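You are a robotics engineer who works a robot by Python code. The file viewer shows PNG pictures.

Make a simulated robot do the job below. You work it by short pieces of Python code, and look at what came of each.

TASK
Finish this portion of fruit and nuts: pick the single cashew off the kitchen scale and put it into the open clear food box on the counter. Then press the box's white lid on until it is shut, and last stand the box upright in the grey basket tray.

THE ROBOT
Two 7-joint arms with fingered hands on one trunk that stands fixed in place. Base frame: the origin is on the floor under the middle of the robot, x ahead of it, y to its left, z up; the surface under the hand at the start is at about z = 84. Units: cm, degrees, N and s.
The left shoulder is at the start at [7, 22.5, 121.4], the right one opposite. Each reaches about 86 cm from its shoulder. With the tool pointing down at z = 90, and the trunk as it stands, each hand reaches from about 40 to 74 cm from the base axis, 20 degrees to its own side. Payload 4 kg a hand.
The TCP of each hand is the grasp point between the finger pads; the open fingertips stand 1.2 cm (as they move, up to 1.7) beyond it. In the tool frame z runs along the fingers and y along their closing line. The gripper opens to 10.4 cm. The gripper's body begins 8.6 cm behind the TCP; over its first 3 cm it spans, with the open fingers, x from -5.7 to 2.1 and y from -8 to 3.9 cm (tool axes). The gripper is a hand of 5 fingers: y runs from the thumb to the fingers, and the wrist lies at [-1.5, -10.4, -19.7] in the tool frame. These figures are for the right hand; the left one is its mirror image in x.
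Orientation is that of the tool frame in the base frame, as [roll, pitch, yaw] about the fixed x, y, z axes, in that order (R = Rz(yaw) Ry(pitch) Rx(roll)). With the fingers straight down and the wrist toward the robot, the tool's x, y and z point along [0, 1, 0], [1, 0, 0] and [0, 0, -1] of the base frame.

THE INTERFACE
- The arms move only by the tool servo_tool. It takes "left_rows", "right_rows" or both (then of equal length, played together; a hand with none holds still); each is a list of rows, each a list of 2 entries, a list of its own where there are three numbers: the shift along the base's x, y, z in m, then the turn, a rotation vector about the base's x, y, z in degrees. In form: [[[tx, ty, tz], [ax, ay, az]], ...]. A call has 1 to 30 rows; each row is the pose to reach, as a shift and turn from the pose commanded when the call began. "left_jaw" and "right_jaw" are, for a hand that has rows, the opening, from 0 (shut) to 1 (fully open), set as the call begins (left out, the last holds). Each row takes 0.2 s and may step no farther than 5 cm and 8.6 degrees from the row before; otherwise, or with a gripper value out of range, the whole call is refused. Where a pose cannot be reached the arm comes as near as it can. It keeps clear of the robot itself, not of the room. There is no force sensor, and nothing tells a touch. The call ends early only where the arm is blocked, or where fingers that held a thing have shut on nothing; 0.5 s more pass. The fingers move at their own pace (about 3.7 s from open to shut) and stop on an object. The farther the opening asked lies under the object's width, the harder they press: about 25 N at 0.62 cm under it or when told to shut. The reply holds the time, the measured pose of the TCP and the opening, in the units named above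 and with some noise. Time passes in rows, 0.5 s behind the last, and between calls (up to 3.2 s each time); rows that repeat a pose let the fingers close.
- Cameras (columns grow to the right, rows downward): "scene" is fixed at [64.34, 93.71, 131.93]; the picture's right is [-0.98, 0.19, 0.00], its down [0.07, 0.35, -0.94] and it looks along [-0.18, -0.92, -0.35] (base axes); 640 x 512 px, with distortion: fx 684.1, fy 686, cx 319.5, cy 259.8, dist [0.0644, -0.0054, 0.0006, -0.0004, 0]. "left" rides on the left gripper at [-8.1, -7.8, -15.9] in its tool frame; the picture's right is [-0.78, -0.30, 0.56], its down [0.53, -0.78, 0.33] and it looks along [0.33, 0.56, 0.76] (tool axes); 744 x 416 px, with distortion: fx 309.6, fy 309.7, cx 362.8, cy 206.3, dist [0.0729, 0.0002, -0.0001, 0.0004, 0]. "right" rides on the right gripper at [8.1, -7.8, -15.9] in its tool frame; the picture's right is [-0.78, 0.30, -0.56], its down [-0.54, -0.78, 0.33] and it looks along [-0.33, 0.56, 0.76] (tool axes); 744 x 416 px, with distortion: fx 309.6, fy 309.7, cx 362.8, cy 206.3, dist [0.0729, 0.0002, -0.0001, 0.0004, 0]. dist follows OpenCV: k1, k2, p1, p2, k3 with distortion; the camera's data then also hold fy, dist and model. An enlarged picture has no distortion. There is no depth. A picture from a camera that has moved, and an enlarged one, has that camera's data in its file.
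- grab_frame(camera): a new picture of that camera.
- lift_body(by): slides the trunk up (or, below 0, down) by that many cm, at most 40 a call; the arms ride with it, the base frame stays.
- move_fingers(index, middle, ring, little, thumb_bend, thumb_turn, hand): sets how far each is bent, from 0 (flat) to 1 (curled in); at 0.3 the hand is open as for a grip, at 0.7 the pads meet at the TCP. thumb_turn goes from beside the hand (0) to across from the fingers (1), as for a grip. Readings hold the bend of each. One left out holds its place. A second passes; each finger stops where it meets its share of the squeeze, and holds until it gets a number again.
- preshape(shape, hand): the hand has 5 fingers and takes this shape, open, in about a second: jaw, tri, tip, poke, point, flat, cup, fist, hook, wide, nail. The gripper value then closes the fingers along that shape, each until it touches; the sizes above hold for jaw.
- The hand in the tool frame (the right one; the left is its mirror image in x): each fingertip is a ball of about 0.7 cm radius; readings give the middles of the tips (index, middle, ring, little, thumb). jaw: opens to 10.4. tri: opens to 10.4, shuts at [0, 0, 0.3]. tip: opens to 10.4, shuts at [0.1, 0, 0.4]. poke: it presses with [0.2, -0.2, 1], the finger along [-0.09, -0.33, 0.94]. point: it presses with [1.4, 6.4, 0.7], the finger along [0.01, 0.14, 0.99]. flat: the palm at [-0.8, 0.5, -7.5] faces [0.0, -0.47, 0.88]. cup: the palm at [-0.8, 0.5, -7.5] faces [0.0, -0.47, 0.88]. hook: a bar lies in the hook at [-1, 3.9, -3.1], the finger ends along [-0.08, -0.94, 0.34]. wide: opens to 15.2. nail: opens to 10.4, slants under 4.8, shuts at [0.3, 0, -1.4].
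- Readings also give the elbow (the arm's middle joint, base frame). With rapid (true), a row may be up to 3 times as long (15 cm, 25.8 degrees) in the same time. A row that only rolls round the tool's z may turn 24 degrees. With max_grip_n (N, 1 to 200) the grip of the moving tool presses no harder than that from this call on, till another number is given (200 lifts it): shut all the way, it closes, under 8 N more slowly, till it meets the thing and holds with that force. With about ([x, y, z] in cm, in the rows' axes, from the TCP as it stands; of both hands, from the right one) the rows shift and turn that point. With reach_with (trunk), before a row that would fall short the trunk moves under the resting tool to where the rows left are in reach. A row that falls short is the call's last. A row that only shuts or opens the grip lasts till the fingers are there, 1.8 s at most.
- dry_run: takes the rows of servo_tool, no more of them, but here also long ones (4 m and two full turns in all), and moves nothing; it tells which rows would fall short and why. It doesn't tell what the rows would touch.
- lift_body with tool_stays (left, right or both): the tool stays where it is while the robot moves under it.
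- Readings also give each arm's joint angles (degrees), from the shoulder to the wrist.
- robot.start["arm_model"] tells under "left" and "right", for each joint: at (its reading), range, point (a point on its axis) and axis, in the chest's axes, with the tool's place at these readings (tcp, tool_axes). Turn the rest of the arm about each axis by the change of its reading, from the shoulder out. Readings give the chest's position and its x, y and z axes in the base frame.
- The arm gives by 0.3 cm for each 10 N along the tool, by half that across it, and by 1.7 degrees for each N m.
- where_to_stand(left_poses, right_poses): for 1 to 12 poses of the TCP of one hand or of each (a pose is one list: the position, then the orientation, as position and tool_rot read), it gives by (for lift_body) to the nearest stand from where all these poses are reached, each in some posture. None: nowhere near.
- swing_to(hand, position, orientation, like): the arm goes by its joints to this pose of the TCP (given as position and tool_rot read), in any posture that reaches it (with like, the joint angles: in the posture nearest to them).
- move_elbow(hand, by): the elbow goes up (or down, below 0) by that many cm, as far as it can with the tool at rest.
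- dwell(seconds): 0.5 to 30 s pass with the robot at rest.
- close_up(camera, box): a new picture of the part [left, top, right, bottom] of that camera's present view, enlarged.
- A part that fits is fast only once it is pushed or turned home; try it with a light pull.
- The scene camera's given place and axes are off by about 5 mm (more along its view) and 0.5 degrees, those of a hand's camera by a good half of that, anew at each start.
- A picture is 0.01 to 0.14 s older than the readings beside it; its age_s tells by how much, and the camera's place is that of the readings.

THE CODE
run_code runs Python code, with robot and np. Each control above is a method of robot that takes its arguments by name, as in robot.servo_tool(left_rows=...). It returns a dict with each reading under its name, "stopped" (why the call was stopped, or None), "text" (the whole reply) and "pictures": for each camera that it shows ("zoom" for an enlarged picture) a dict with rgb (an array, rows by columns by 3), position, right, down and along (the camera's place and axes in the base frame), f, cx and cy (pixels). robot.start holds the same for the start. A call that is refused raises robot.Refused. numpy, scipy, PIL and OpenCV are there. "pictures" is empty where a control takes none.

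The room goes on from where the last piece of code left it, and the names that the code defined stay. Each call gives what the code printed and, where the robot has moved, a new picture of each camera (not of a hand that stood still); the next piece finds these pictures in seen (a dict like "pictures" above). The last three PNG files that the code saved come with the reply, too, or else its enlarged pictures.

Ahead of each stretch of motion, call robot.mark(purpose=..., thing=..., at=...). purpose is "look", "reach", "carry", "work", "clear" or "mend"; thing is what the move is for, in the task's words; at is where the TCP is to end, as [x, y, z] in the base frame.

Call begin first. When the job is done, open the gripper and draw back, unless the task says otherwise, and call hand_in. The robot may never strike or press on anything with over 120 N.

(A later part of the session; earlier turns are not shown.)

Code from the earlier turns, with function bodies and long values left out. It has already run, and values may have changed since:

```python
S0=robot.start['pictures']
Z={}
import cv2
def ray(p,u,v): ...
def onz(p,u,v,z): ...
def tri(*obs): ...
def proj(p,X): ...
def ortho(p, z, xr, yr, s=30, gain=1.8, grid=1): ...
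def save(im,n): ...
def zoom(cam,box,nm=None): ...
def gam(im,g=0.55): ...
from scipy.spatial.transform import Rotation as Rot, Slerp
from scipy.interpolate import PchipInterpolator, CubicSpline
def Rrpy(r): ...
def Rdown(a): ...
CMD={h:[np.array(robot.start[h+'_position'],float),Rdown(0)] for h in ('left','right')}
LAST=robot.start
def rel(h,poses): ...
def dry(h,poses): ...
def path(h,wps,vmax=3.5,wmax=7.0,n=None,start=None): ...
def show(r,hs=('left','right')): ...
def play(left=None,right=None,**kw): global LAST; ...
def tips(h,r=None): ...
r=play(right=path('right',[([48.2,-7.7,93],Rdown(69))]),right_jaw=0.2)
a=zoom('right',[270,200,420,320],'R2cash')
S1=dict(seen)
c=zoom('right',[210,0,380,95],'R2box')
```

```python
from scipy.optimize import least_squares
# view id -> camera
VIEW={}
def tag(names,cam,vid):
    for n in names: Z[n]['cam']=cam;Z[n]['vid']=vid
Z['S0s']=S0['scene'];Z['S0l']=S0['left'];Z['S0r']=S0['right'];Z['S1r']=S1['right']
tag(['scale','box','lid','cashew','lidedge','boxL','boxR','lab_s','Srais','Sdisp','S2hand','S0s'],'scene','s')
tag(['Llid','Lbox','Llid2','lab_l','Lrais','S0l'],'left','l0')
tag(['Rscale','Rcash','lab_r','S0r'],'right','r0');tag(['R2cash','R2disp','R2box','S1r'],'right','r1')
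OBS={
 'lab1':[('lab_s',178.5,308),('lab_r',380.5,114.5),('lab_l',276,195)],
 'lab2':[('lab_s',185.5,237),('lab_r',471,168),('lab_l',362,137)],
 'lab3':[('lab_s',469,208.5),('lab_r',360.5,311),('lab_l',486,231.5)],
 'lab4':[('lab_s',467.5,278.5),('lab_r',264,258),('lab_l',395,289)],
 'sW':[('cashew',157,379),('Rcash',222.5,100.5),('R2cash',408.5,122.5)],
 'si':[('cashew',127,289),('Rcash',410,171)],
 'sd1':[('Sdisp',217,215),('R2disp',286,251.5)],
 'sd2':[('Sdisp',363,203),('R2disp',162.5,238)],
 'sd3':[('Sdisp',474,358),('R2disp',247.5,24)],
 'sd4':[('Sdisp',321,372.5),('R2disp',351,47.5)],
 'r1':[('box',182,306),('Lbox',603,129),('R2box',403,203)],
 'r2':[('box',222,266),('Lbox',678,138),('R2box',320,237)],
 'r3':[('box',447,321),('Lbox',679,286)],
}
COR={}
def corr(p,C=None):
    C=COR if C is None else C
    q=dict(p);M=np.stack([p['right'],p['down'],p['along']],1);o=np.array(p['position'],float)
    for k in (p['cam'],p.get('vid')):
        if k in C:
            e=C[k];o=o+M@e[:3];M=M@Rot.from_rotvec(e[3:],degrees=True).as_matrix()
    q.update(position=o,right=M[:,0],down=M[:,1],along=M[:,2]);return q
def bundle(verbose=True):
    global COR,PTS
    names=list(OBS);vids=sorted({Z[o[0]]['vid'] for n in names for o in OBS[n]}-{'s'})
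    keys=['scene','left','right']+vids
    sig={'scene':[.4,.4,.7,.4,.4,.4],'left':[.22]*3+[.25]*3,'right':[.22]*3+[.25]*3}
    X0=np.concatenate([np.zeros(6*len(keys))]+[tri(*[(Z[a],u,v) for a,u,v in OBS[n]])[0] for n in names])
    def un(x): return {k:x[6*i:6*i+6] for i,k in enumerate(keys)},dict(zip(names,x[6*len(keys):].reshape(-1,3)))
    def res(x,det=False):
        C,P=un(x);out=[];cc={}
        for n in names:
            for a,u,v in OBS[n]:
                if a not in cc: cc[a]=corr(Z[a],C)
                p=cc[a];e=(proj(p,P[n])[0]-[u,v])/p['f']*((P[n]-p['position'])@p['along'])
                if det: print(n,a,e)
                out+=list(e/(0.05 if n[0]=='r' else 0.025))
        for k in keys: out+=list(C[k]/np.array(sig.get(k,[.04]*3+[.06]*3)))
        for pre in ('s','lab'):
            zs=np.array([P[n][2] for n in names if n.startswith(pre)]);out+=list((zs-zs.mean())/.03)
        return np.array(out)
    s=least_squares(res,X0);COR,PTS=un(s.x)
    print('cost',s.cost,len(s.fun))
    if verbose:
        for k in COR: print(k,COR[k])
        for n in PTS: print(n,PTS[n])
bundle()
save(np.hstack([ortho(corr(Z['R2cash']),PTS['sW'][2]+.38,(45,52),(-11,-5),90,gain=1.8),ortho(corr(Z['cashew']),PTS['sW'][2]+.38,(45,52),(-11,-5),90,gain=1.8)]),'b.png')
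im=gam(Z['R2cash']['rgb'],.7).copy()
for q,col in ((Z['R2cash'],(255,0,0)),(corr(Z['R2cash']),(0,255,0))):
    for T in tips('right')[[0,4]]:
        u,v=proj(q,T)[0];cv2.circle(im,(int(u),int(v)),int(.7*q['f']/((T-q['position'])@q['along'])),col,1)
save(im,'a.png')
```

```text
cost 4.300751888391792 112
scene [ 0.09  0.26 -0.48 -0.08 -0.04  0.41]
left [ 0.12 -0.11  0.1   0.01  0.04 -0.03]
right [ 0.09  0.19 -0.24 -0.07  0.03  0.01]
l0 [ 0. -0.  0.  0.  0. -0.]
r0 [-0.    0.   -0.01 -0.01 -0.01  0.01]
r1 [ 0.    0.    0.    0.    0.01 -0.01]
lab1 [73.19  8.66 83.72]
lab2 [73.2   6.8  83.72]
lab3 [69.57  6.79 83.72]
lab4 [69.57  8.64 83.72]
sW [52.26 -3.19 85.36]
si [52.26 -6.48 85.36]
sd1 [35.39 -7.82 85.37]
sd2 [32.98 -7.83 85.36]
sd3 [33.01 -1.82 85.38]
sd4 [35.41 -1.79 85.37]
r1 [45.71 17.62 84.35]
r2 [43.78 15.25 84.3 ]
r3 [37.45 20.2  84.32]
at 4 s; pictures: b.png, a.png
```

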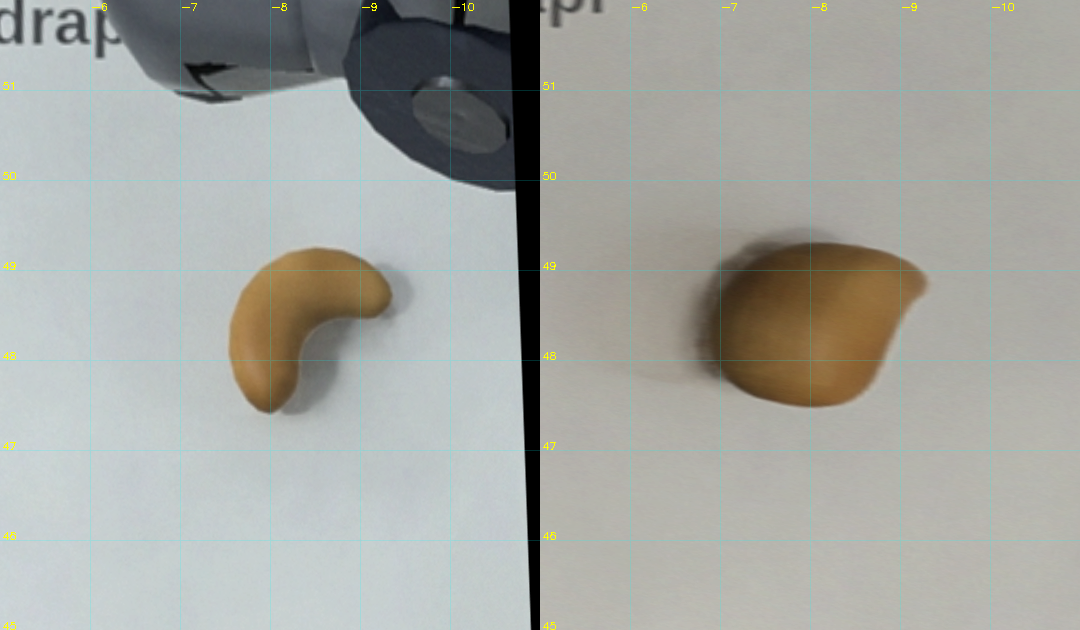

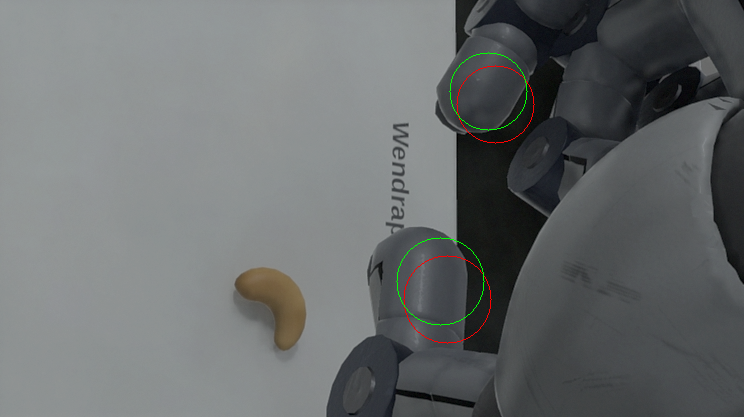

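```python
def drawtips(p,h,g=.5,r=None,idx=range(5)):
    im=gam(p['rgb'],g).copy();q=corr(p)
    for i in idx:
        T=tips(h,r)[i];u,v=proj(q,T)[0];print(i,round(u),round(v));cv2.circle(im,(int(u),int(v)),int(.72*q['f']/((T-q['position'])@q['along'])),(0,255,0),1)
    return im
a=zoom('left',[290,155,390,235],'Ltip');b=zoom('left',[340,345,440,410],'Lth');tag(['Ltip','Lth'],'left','l0')
c=zoom('scene',[290,110,370,175],'Stip');d=zoom('scene',[420,100,500,165],'Sth');tag(['Stip','Sth'],'scene','s')
save(np.hstack([drawtips(a,'left'),drawtips(b,'left')]),'a.png');save(np.hstack([drawtips(c,'left'),drawtips(d,'left')]),'b.png')
e=zoom('right',[325,200,415,305],'R2tip');tag(['R2tip'],'right','r1')
save(cv2.resize(drawtips(e,'right',idx=[0,4]),None,fx=2,fy=2,interpolation=cv2.INTER_CUBIC),'c.png')
```

```text
0 427 190
1 337 250
2 231 295
3 64 331
4 687 1120
0 110 -1020
1 -7 -943
2 -144 -885
3 -360 -837
4 446 184
0 279 321
1 293 369
2 316 358
3 386 198
4 1345 274
0 -746 397
1 -733 446
2 -709 435
3 -639 275
4 318 351
0 406 104
4 352 321
at 4 s; pictures: a.png, b.png, c.png
```

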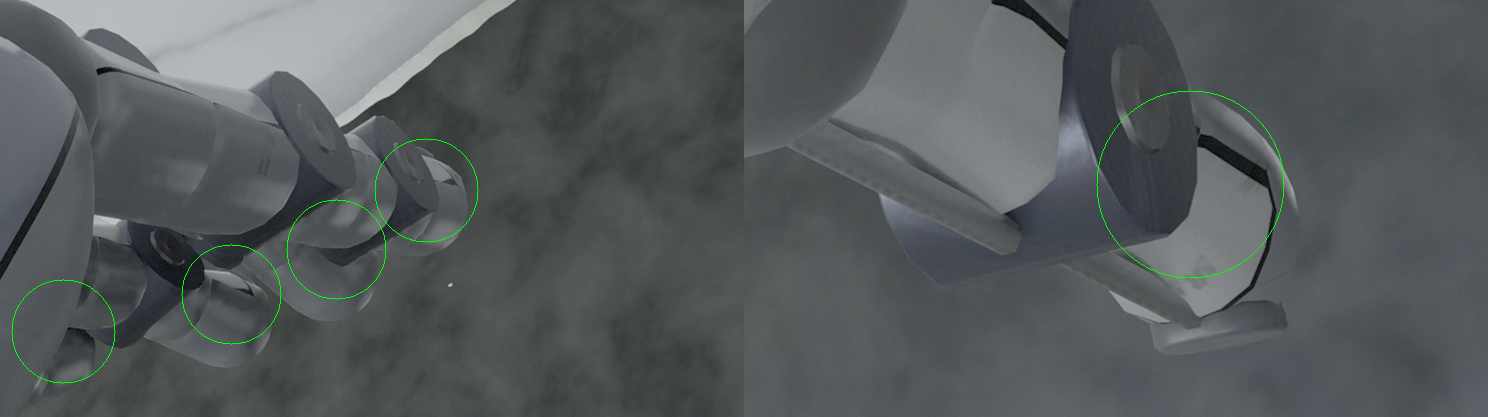

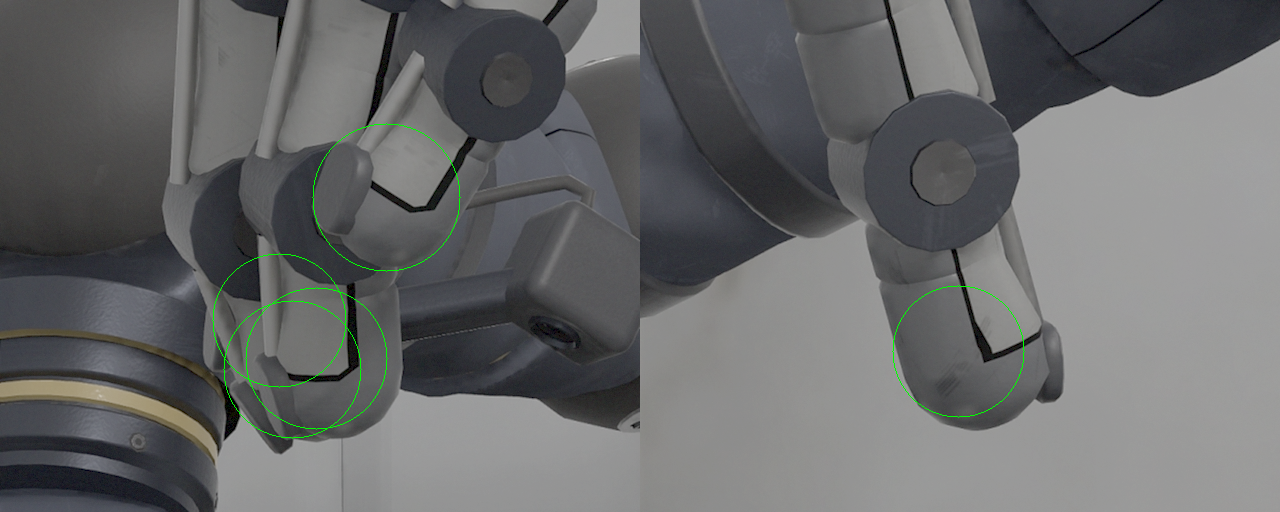

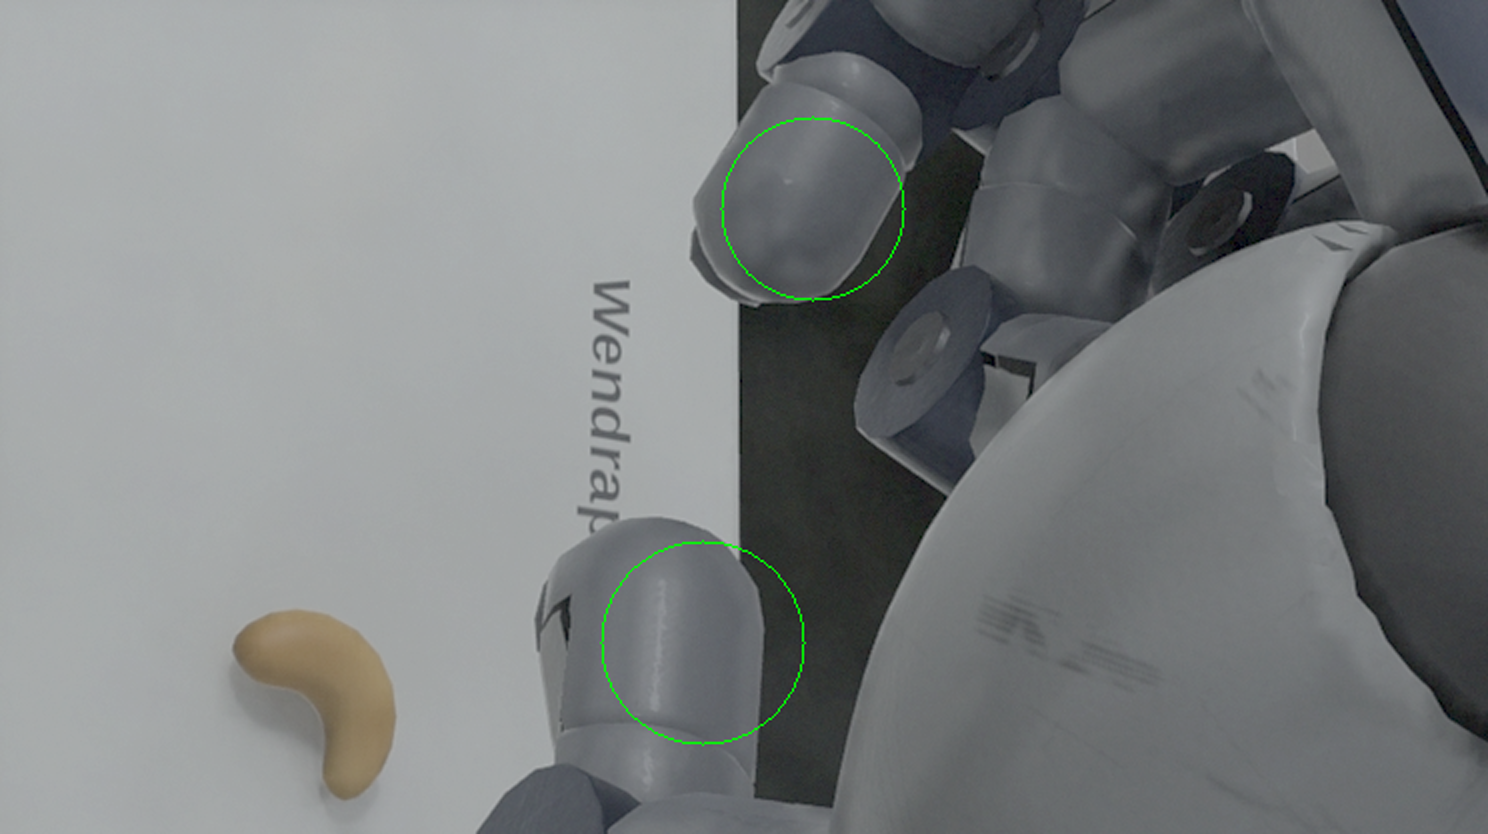

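```python
CMD['right'][0]=np.array(LAST['right_position'],float)
robot.mark(purpose='reach',thing='cashew',at=[48.73,-8.47,84.85])
r=play(right=path('right',[([48.7,-8.43,87.5],Rdown(45)),([48.73,-8.47,85.4],Rdown(44))],vmax=1.5,wmax=6))
print(tips('right'))
a=zoom('right',[325,200,415,305],'R3tip');tag(['R3tip'],'right','r2')
b=zoom('scene',[268,268,328,316],'S3');tag(['S3'],'scene','s')
save(cv2.resize(drawtips(a,'right',idx=[0,4]),None,fx=1.5,fy=1.5,interpolation=cv2.INTER_CUBIC),'a.png');save(drawtips(b,'right',idx=[0,4]),'b.png')
save(ortho(corr(a),85.75,(45,52),(-11,-5),90,gain=1.8),'c.png')
```

```text
t 5.6 stopped: None
right [48.85, -8.37, 85.45] [-179.9, 0.0, 134.2] gap 2.11 cmd [48.73 -8.47 85.4 ] [180.   0. 134.]
  tips [[0.3, 1.84, -1.38], [-0.88, -0.4, -4.59], [-2.52, -0.7, -5.54], [-3.68, -0.74, -6.21], [0.12, -1.8, -1.5]] bend [0.72, 0.93, 0.95, 0.96, 0.5, 1.0]
  q [39.1, 39.1, -56.8, 111.4, 44.8, -63.4, 15.0] elbow [24.72, -41.94, 101.55]
[[ 49.96  -6.87  86.83]
 [ 49.18  -9.27  90.04]
 [ 50.11 -10.66  90.99]
 [ 50.89 -11.52  91.66]
 [ 47.48  -9.54  86.95]]
0 392 100
4 334 316
0 238 305
4 370 217
at 6 s; pictures: scene, right, a.png, b.png, c.png
```

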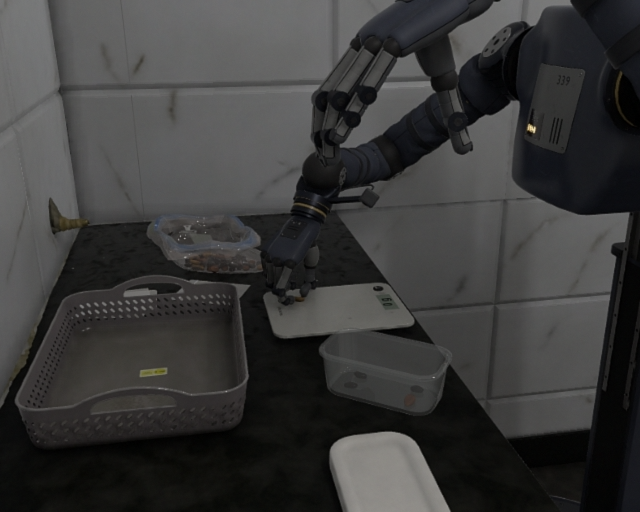

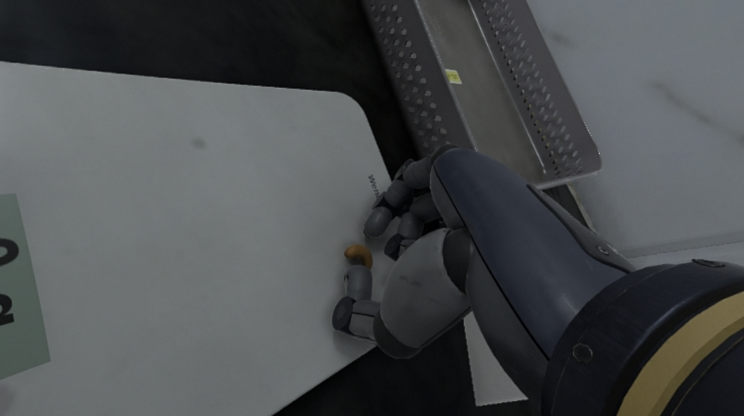

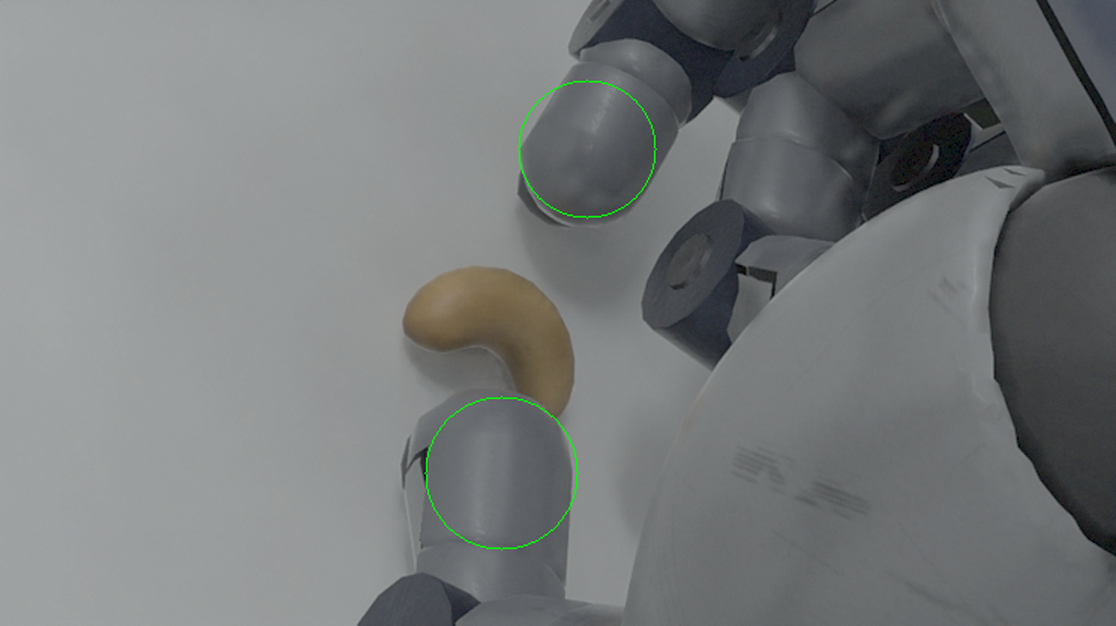

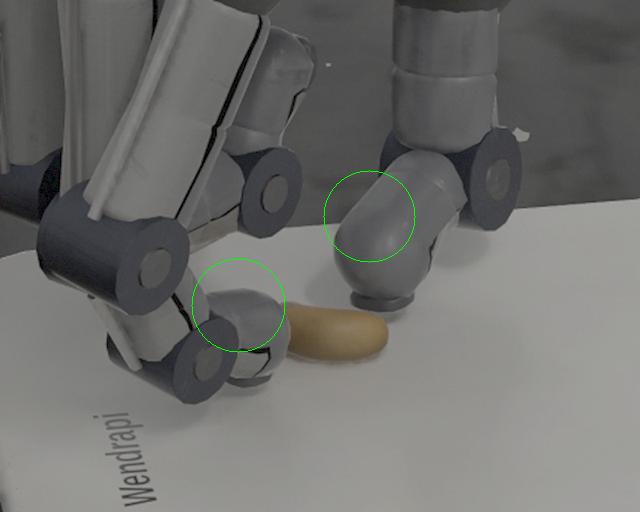

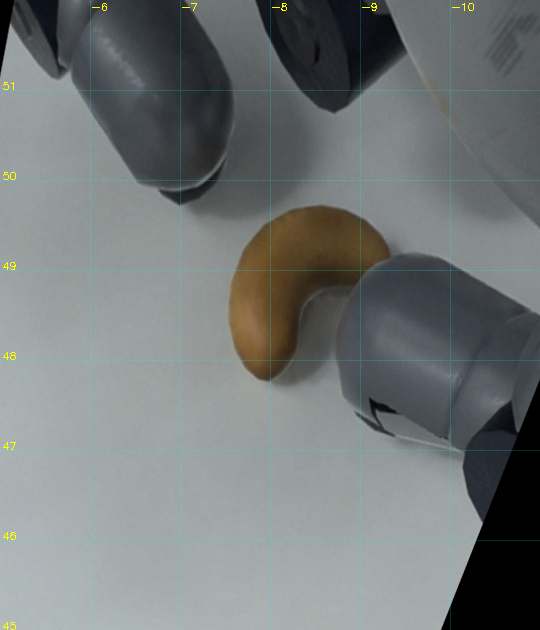

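```python
a=zoom('right',[320,160,420,216],'R3W');b=zoom('right',[402,48,502,104],'R3lab');c=zoom('right',[0,170,200,380],'R3disp');tag(['R3W','R3lab','R3disp'],'right','r2')
for n in ['R3tip','R3W','R3lab','R3disp','R2cash','R2tip','S1r']: print(n,Z[n]['position'],Z[n]['along'].round(4)*100)
print(Rrpy(LAST['right_tool_rot']).apply([8.1,-7.8,-15.9])+LAST['right_position'])
save(gam(a['rgb'],.7),'a.png');save(gam(b['rgb'],.7),'b.png');save(gam(c['rgb'],.7),'c.png')
r=robot.grab_frame(camera='right');print(r['text'])
```

```text
R3tip [ 37.61  -8.13 101.38] [ 62.77  14.87 -76.41]
R3W [ 37.61  -8.13 101.38] [ 62.77  14.87 -76.41]
R3lab [ 37.61  -8.13 101.38] [ 62.77  14.87 -76.41]
R3disp [ 37.61  -8.13 101.38] [ 62.77  14.87 -76.41]
R2cash [ 37.37 -12.02 108.72] [ 50.84  39.84 -76.34]
R2tip [ 37.37 -12.02 108.72] [ 50.84  39.84 -76.34]
S1r [ 37.37 -12.02 108.72] [ 50.84  39.84 -76.34]
[ 37.63  -7.98 101.36]
taken
at 6 s; pictures: a.png, b.png, c.png
```

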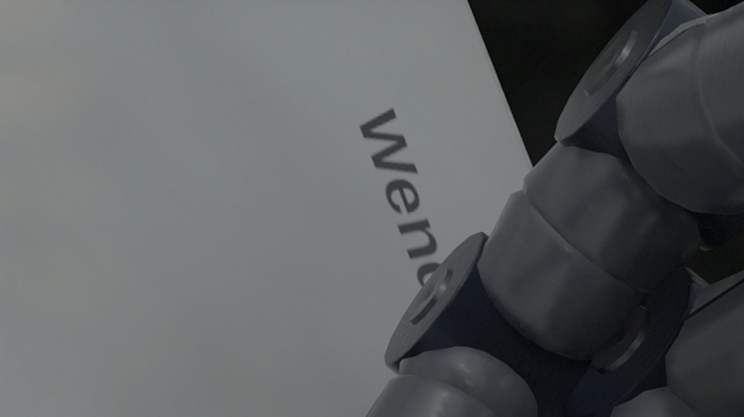

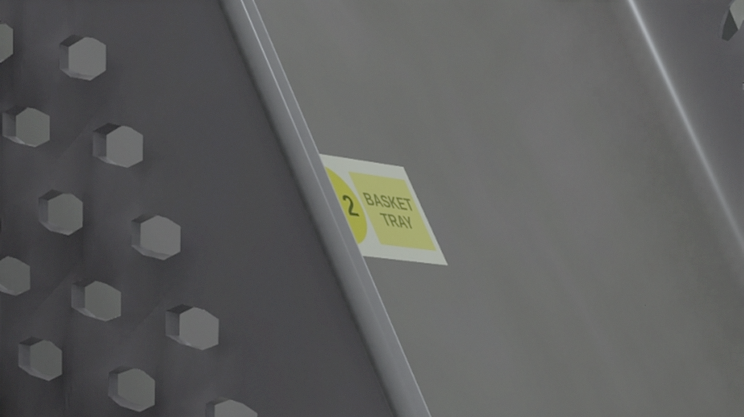

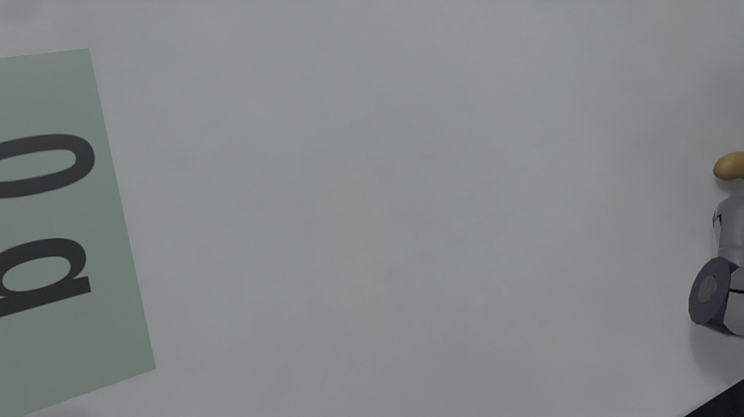

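```python
OBS['sW'].append(('R3W',392.5,107.5));OBS['lab1'].append(('R3lab',402.5,167));OBS['lab2'].append(('R3lab',448,265))
OBS['sd4'].append(('R3disp',89,48));OBS['sd1'].append(('R3disp',156,368))
TR=tips('right');TL=tips('left')
KN=[('S3',TR[0],245,335,.12),('S3',TR[4],378,250,.12),('Sth',TL[4],326,355,.12),('Stip',TL[2],333,367,.12),('Stip',TL[3],398,195,.12)]
def cam2tool(p,h):
    sg=1 if h=='right' else -1
    Mt=np.stack([S0[h][k] for k in ('right','down','along')],1);Mt=Rrpy(robot.start[h+'_tool_rot']).inv().as_matrix()@Mt
    M=np.stack([p[k] for k in ('right','down','along')],1);R=Rot.from_matrix(M@Mt.T)
    return np.array(p['position'])-R.apply([8.1*sg,-7.8,-15.9]),R
o,R=cam2tool(Z['R3tip'],'right')
Z['R3tipT']=dict(Z['R3tip'],vid=None)
KN+=[('R3tipT',o+R.apply(LAST['right_fingertips'][0]),394,104,.1),('R3tipT',o+R.apply(LAST['right_fingertips'][4]),329,311,.1)]
def bundle(verbose=True):
    global COR,PTS
    names=list(OBS);vids=sorted({Z[o[0]]['vid'] for n in names for o in OBS[n]}-{'s'})
    keys=['scene','left','right']+vids
    sig={'scene':[.4,.4,.7,.4,.4,.4],'left':[.22]*3+[.25]*3,'right':[.22]*3+[.25]*3}
    X0=np.concatenate([np.zeros(6*len(keys))]+[tri(*[(Z[a],u,v) for a,u,v in OBS[n]])[0] for n in names])
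    def un(x): return {k:x[6*i:6*i+6] for i,k in enumerate(keys)},dict(zip(names,x[6*len(keys):].reshape(-1,3)))
    def res(x):
        C,P=un(x);out=[];cc={}
        def er(a,X,u,v):
            if a not in cc: cc[a]=corr(Z[a],C)
            p=cc[a];return (proj(p,X)[0]-[u,v])/p['f']*((X-p['position'])@p['along'])
        for n in names:
            for a,u,v in OBS[n]: out+=list(er(a,P[n],u,v)/(0.05 if n[0]=='r' else 0.025))
        for a,X,u,v,s in KN: out+=list(er(a,X,u,v)/s)
        for k in keys: out+=list(C[k]/np.array(sig.get(k,[.1]*3+[.08]*3)))
        for pre in ('s','lab'):
            zs=np.array([P[n][2] for n in names if n.startswith(pre)]);out+=list((zs-zs.mean())/.03)
        return np.array(out)
    s=least_squares(res,X0);COR,PTS=un(s.x)
    print('cost',s.cost,len(s.fun))
    if verbose:
        for k in COR: print(k,COR[k])
        for n in PTS: print(n,PTS[n])
bundle()
zc=PTS['sW'][2]+.38
print('tool',cam2tool(corr(Z['R3tip'],{'r2':COR['r2']}),'right')[0])
print('index',tri((corr(Z['S3']),245,335),(corr(Z['R3tip']),394,104)));print('thumb',tri((corr(Z['S3']),378,250),(corr(Z['R3tip']),329,311)))
save(np.hstack([ortho(corr(Z[n]),zc,(46,51),(-11,-6),90,gain=1.8) for n in ('R2cash','R3tip','cashew')]),'b.png')
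```

```text
cost 11.542094114712237 142
scene [ 0.03  0.36  0.05  0.16 -0.06  0.42]
left [ 0.18 -0.2   0.09  0.09  0.12 -0.09]
right [ 0.04  0.27 -0.38  0.    0.25 -0.05]
l0 [ 0.04 -0.04  0.02  0.01  0.01 -0.01]
r0 [ 0.05 -0.01 -0.01  0.03  0.   -0.04]
r1 [ 0.15 -0.03 -0.03  0.02  0.04 -0.  ]
r2 [-0.08  0.02 -0.03 -0.03  0.    0.03]
lab1 [73.11  8.51 84.08]
lab2 [73.11  6.66 84.08]
lab3 [69.51  6.65 84.08]
lab4 [69.5   8.49 84.08]
sW [52.29 -3.3  85.75]
si [52.29 -6.57 85.75]
sd1 [35.52 -7.94 85.76]
sd2 [33.12 -7.94 85.76]
sd3 [33.15 -1.97 85.76]
sd4 [35.53 -1.94 85.76]
r1 [45.79 17.44 84.7 ]
r2 [43.87 15.08 84.64]
r3 [37.58 20.   84.66]
tool [48.68 -8.46 85.39]
index (array([49.94, -7.  , 86.72]), [0.027212209794428545, 0.027212209794423507])
thumb (array([47.42, -9.55, 86.81]), [0.014531915781643555, 0.014531915781645692])
at 6 s; pictures: b.png
```

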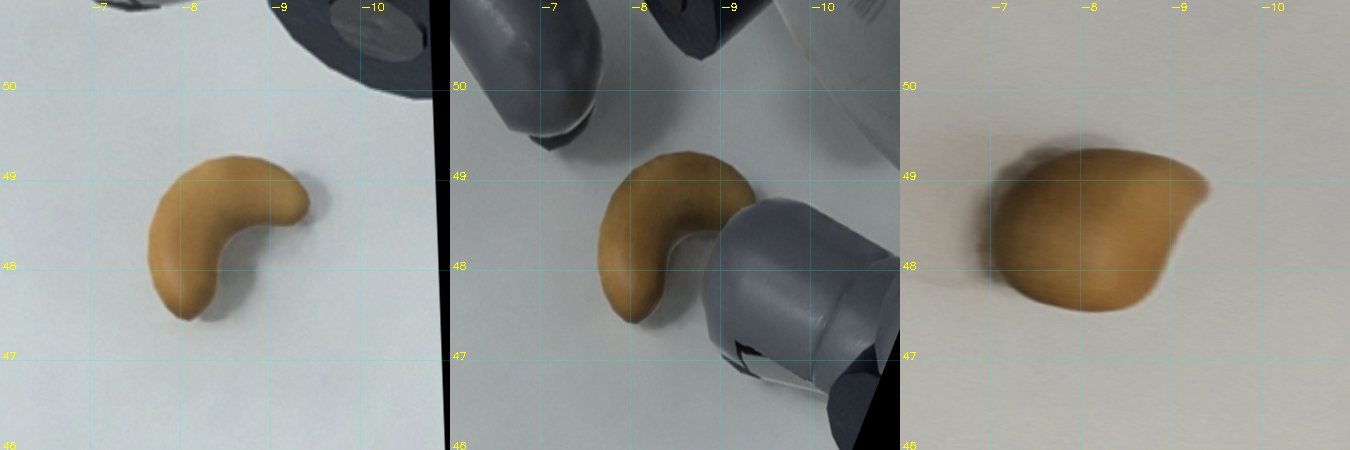

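```python
robot.mark(purpose='reach',thing='cashew',at=[48.66,-8.47,85.13])
g=([48.66,-8.47,85.13],Rdown(44))
r=play(right=[g])
r=play(right=[g],right_jaw=0,max_grip_n=5)
if r['right_finger_gap']<1.4 and r['right_finger_gap']>0.3:
    robot.mark(purpose='carry',thing='cashew',at=[48.66,-8.47,89.1])
    r=play(right=[([48.66,-8.47,85.13+.8*i],Rdown(44)) for i in range(1,6)])
a=zoom('right',[325,200,415,305],'R4tip');b=zoom('scene',[268,250,338,306],'S4')
save(gam(a['rgb'],.6),'a.png');save(gam(b['rgb'],.6),'b.png')
```

```text
t 6.4 stopped: None
right [48.87, -8.61, 85.22] [-179.9, 0.0, 134.2] gap 2.11 cmd [48.66 -8.47 85.13] [180.   0. 134.]
  tips [[0.3, 1.84, -1.38], [-0.88, -0.4, -4.59], [-2.52, -0.7, -5.54], [-3.68, -0.74, -6.21], [0.12, -1.8, -1.5]] bend [0.72, 0.93, 0.95, 0.96, 0.5, 1.0]
  q [38.8, 39.2, -56.9, 111.3, 44.6, -63.0, 14.8] elbow [24.67, -41.93, 101.17]
t 8.1 stopped: None
right [48.86, -8.61, 85.23] [-179.9, 0.0, 134.2] gap 0.28 cmd [48.66 -8.47 85.13] [180.   0. 134.]
  tips [[0.33, 0.63, -1.26], [-0.88, -0.39, -5.19], [-2.48, -0.7, -6.02], [-3.63, -0.75, -6.6], [0.22, -1.16, -1.47]] bend [0.76, 0.96, 0.98, 1.0, 0.5, 1.0]
  q [38.8, 39.2, -56.8, 111.3, 44.7, -63.0, 14.8] elbow [24.67, -41.93, 101.17]
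at 8 s; pictures: scene, right, a.png, b.png
```

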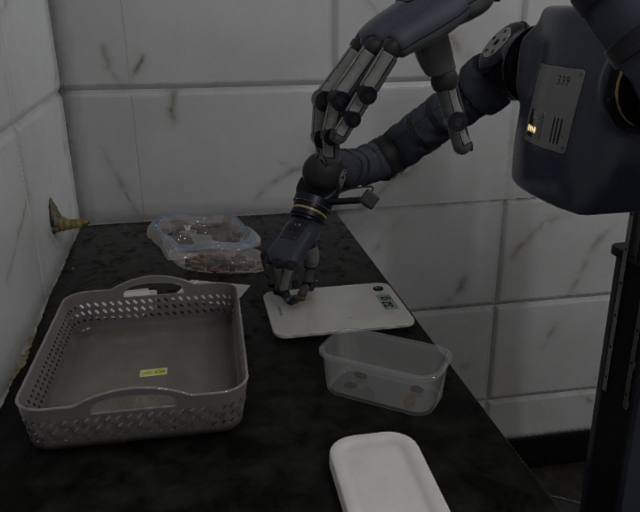

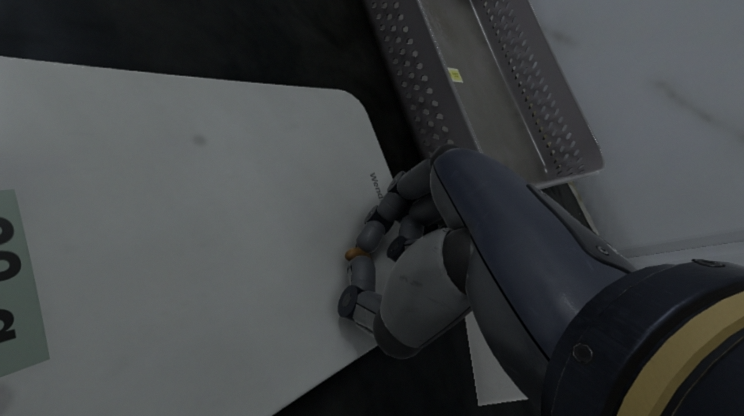

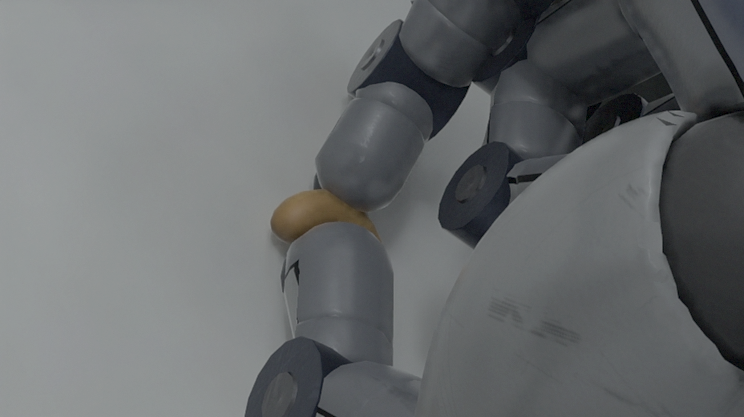

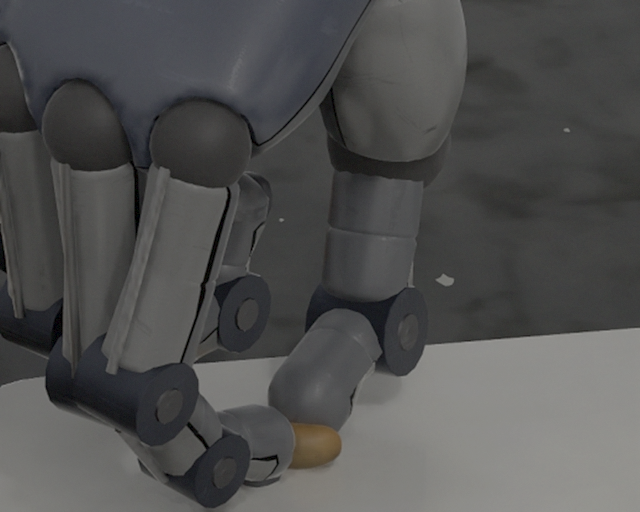

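```python
robot.mark(purpose='carry',thing='cashew',at=[48.66,-8.47,89.1])
r=play(right=[([48.66,-8.47,85.13+.8*i],Rdown(44)) for i in range(1,6)])
a=zoom('right',[325,200,415,305],'R5tip');b=zoom('scene',[258,240,348,312],'S5')
save(gam(a['rgb'],.6),'a.png');save(gam(b['rgb'],.6),'b.png')
save(np.hstack([ortho(corr(Z['box']),90.0,(30,54),(8,32),25,gain=2.5),ortho(corr(Z['Lbox']),90.0,(30,54),(8,32),25,gain=2.5)]),'c.png')
```

```text
t 9.6 stopped: None
right [48.75, -8.45, 89.16] [-179.9, 0.0, 134.2] gap 0.22 cmd [48.66 -8.47 89.13] [180.   0. 134.]
  tips [[0.33, 0.63, -1.26], [-0.9, -0.31, -5.54], [-2.44, -0.62, -6.21], [-3.61, -0.73, -6.79], [0.22, -1.16, -1.47]] bend [0.76, 0.98, 1.0, 1.0, 0.5, 1.0]
  q [42.3, 39.5, -55.0, 114.7, 47.8, -68.3, 16.4] elbow [25.55, -42.29, 102.7]
at 10 s; pictures: scene, right, a.png, b.png, c.png
```

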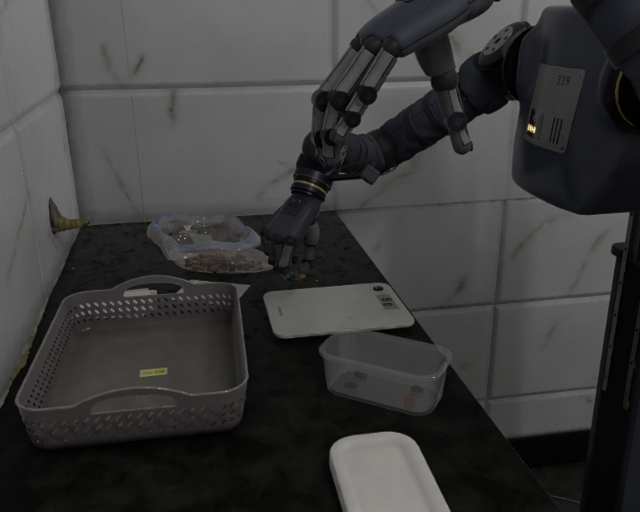

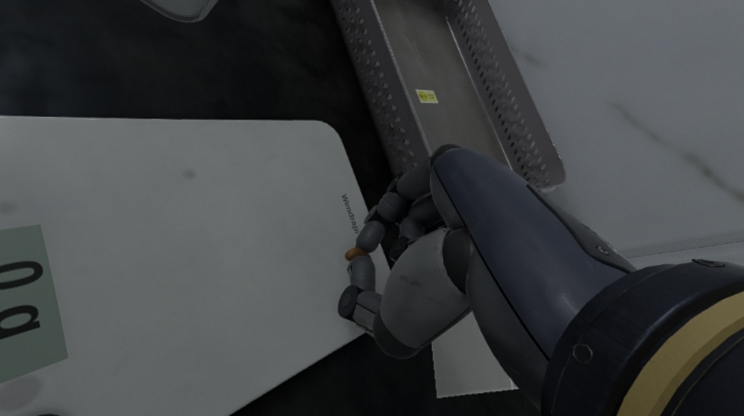

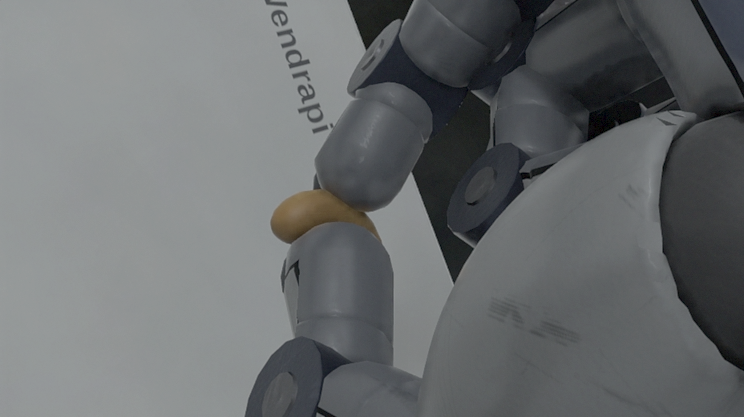

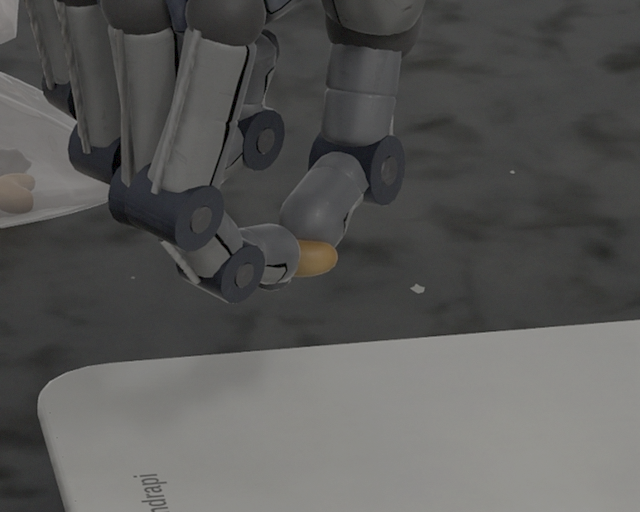

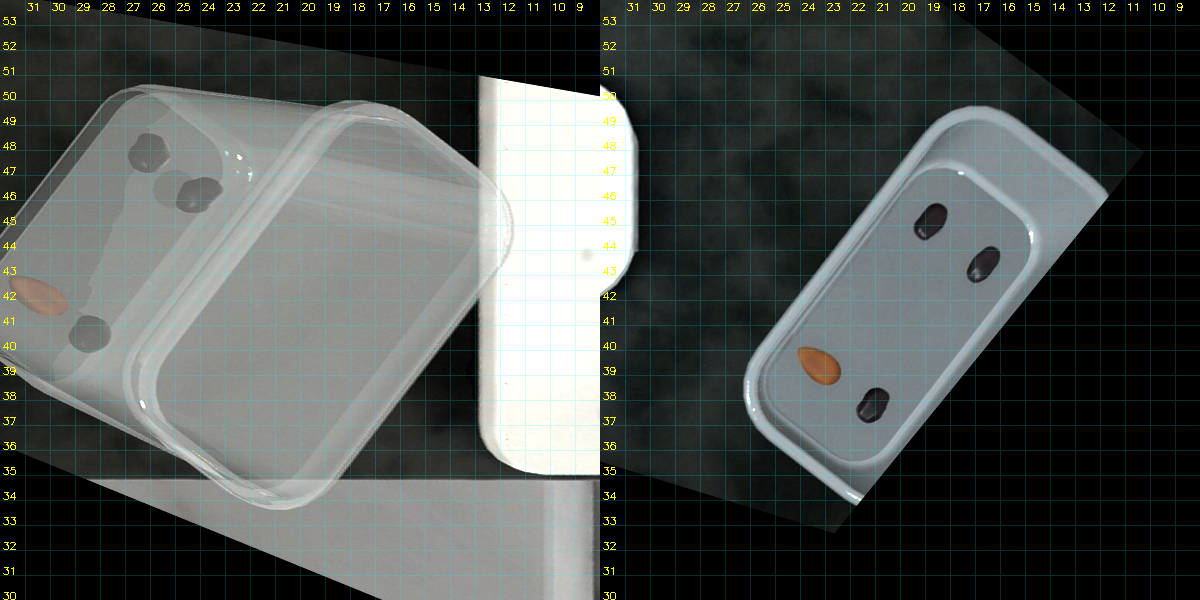

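```python
robot.mark(purpose='carry',thing='cashew',at=[40.85,17.8,85.2])
P=path('right',[([47.0,-2,93.5],Rdown(68)),([41.5,15.5,93.8],Rdown(128)),([40.85,17.8,91.5],Rdown(140))])
r=play(right=P)
S6=None
a=zoom('scene',[300,270,480,425],'S6');b=zoom('left',[600,190,744,410],'L6');tag(['S6'],'scene','s');tag(['L6'],'left','l0');tag(['S5'],'scene','s')
save(gam(a['rgb'],.6),'a.png');save(gam(b['rgb'],.6),'b.png')
```

```text
t 13.2 stopped: None
right [40.89, 17.92, 91.69] [-179.8, -0.1, -130.3] gap 0.22 cmd [40.85 17.8  91.5 ] [-180.    0. -130.]
  tips [[0.33, 0.63, -1.26], [-0.85, -0.39, -5.59], [-2.52, -0.62, -6.32], [-3.68, -0.77, -6.8], [0.36, -1.12, -1.52]] bend [0.76, 0.99, 1.0, 1.0, 0.5, 1.0]
  q [68.6, -7.7, -77.5, 65.4, 98.9, -81.8, -71.4] elbow [37.48, -16.16, 110.08]
at 13 s; pictures: scene, right, a.png, b.png
```

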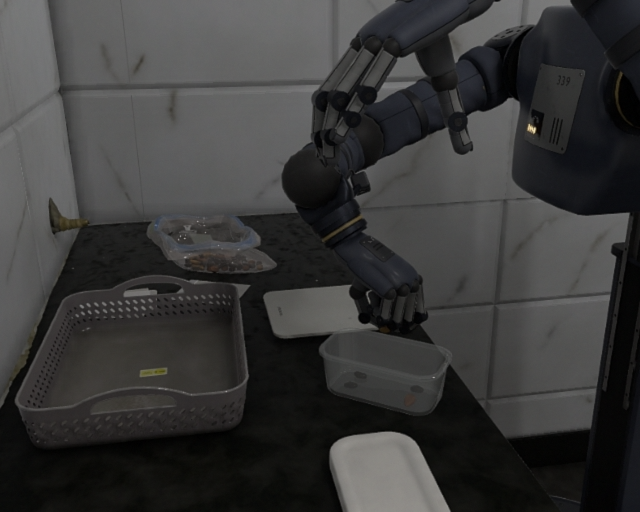

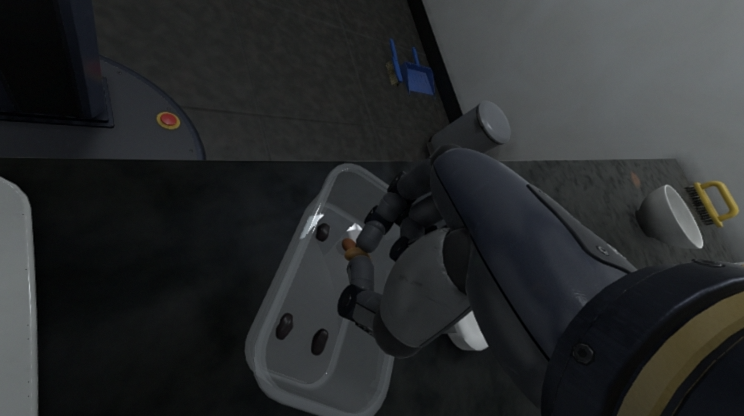

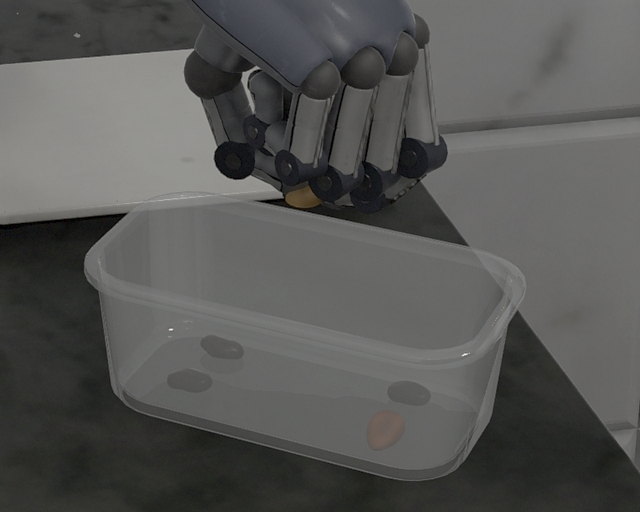

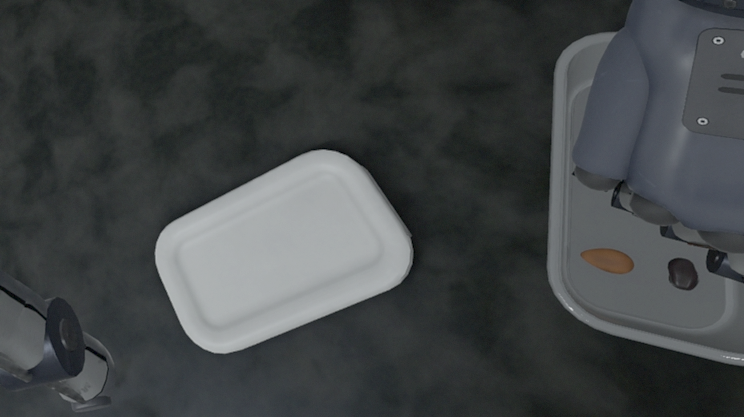

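```python
a=zoom('right',[235,150,420,416],'R6');tag(['R6'],'right','r3')
Rr=Rrpy(LAST['right_tool_rot']);pr=np.array(LAST['right_position'])
for n,s,l in [('littlePIP',(288,165),(577,172)),('ringPIP',(322,184),(618,195)),('midPIP',(367,183),(665,232)),('indexPIP',(409,157),(715,260)),('littleMCP',(320,79),(598,168))]:
    X,e=tri((corr(Z['S6']),*s),(corr(Z['L6']),*l));print(n,X,np.round(e,2),Rr.inv().apply(X-pr),'box uv',(X[:2]-[41.8,19.1])@np.array([[.8,-.6],[.6,.8]]).T)
save(gam(a['rgb'],.6),'a.png')
save(np.hstack([ortho(corr(Z[n]),90.1,(32,52),(9,29),25,gain=2.5) for n in ('box','Lbox','R6')]),'c.png')
```

```text
littlePIP [43.3  22.71 96.26] [0.21 0.21] [-5.2   1.24 -4.59] box uv [-0.96  3.79]
ringPIP [41.81 21.83 94.96] [0.14 0.14] [-3.57  1.82 -3.29] box uv [-1.63  2.19]
midPIP [39.86 21.32 94.56] [0.2 0.2] [-1.92  2.98 -2.89] box uv [-2.89  0.61]
indexPIP [38.2  20.82 95.25] [0.11 0.11] [-0.47  3.92 -3.57] box uv [-3.91 -0.78]
littleMCP [42.55 22.77 99.64] [0.11 0.11] [-4.76  1.84 -7.97] box uv [-1.6   3.39]
at 13 s; pictures: a.png, c.png
```

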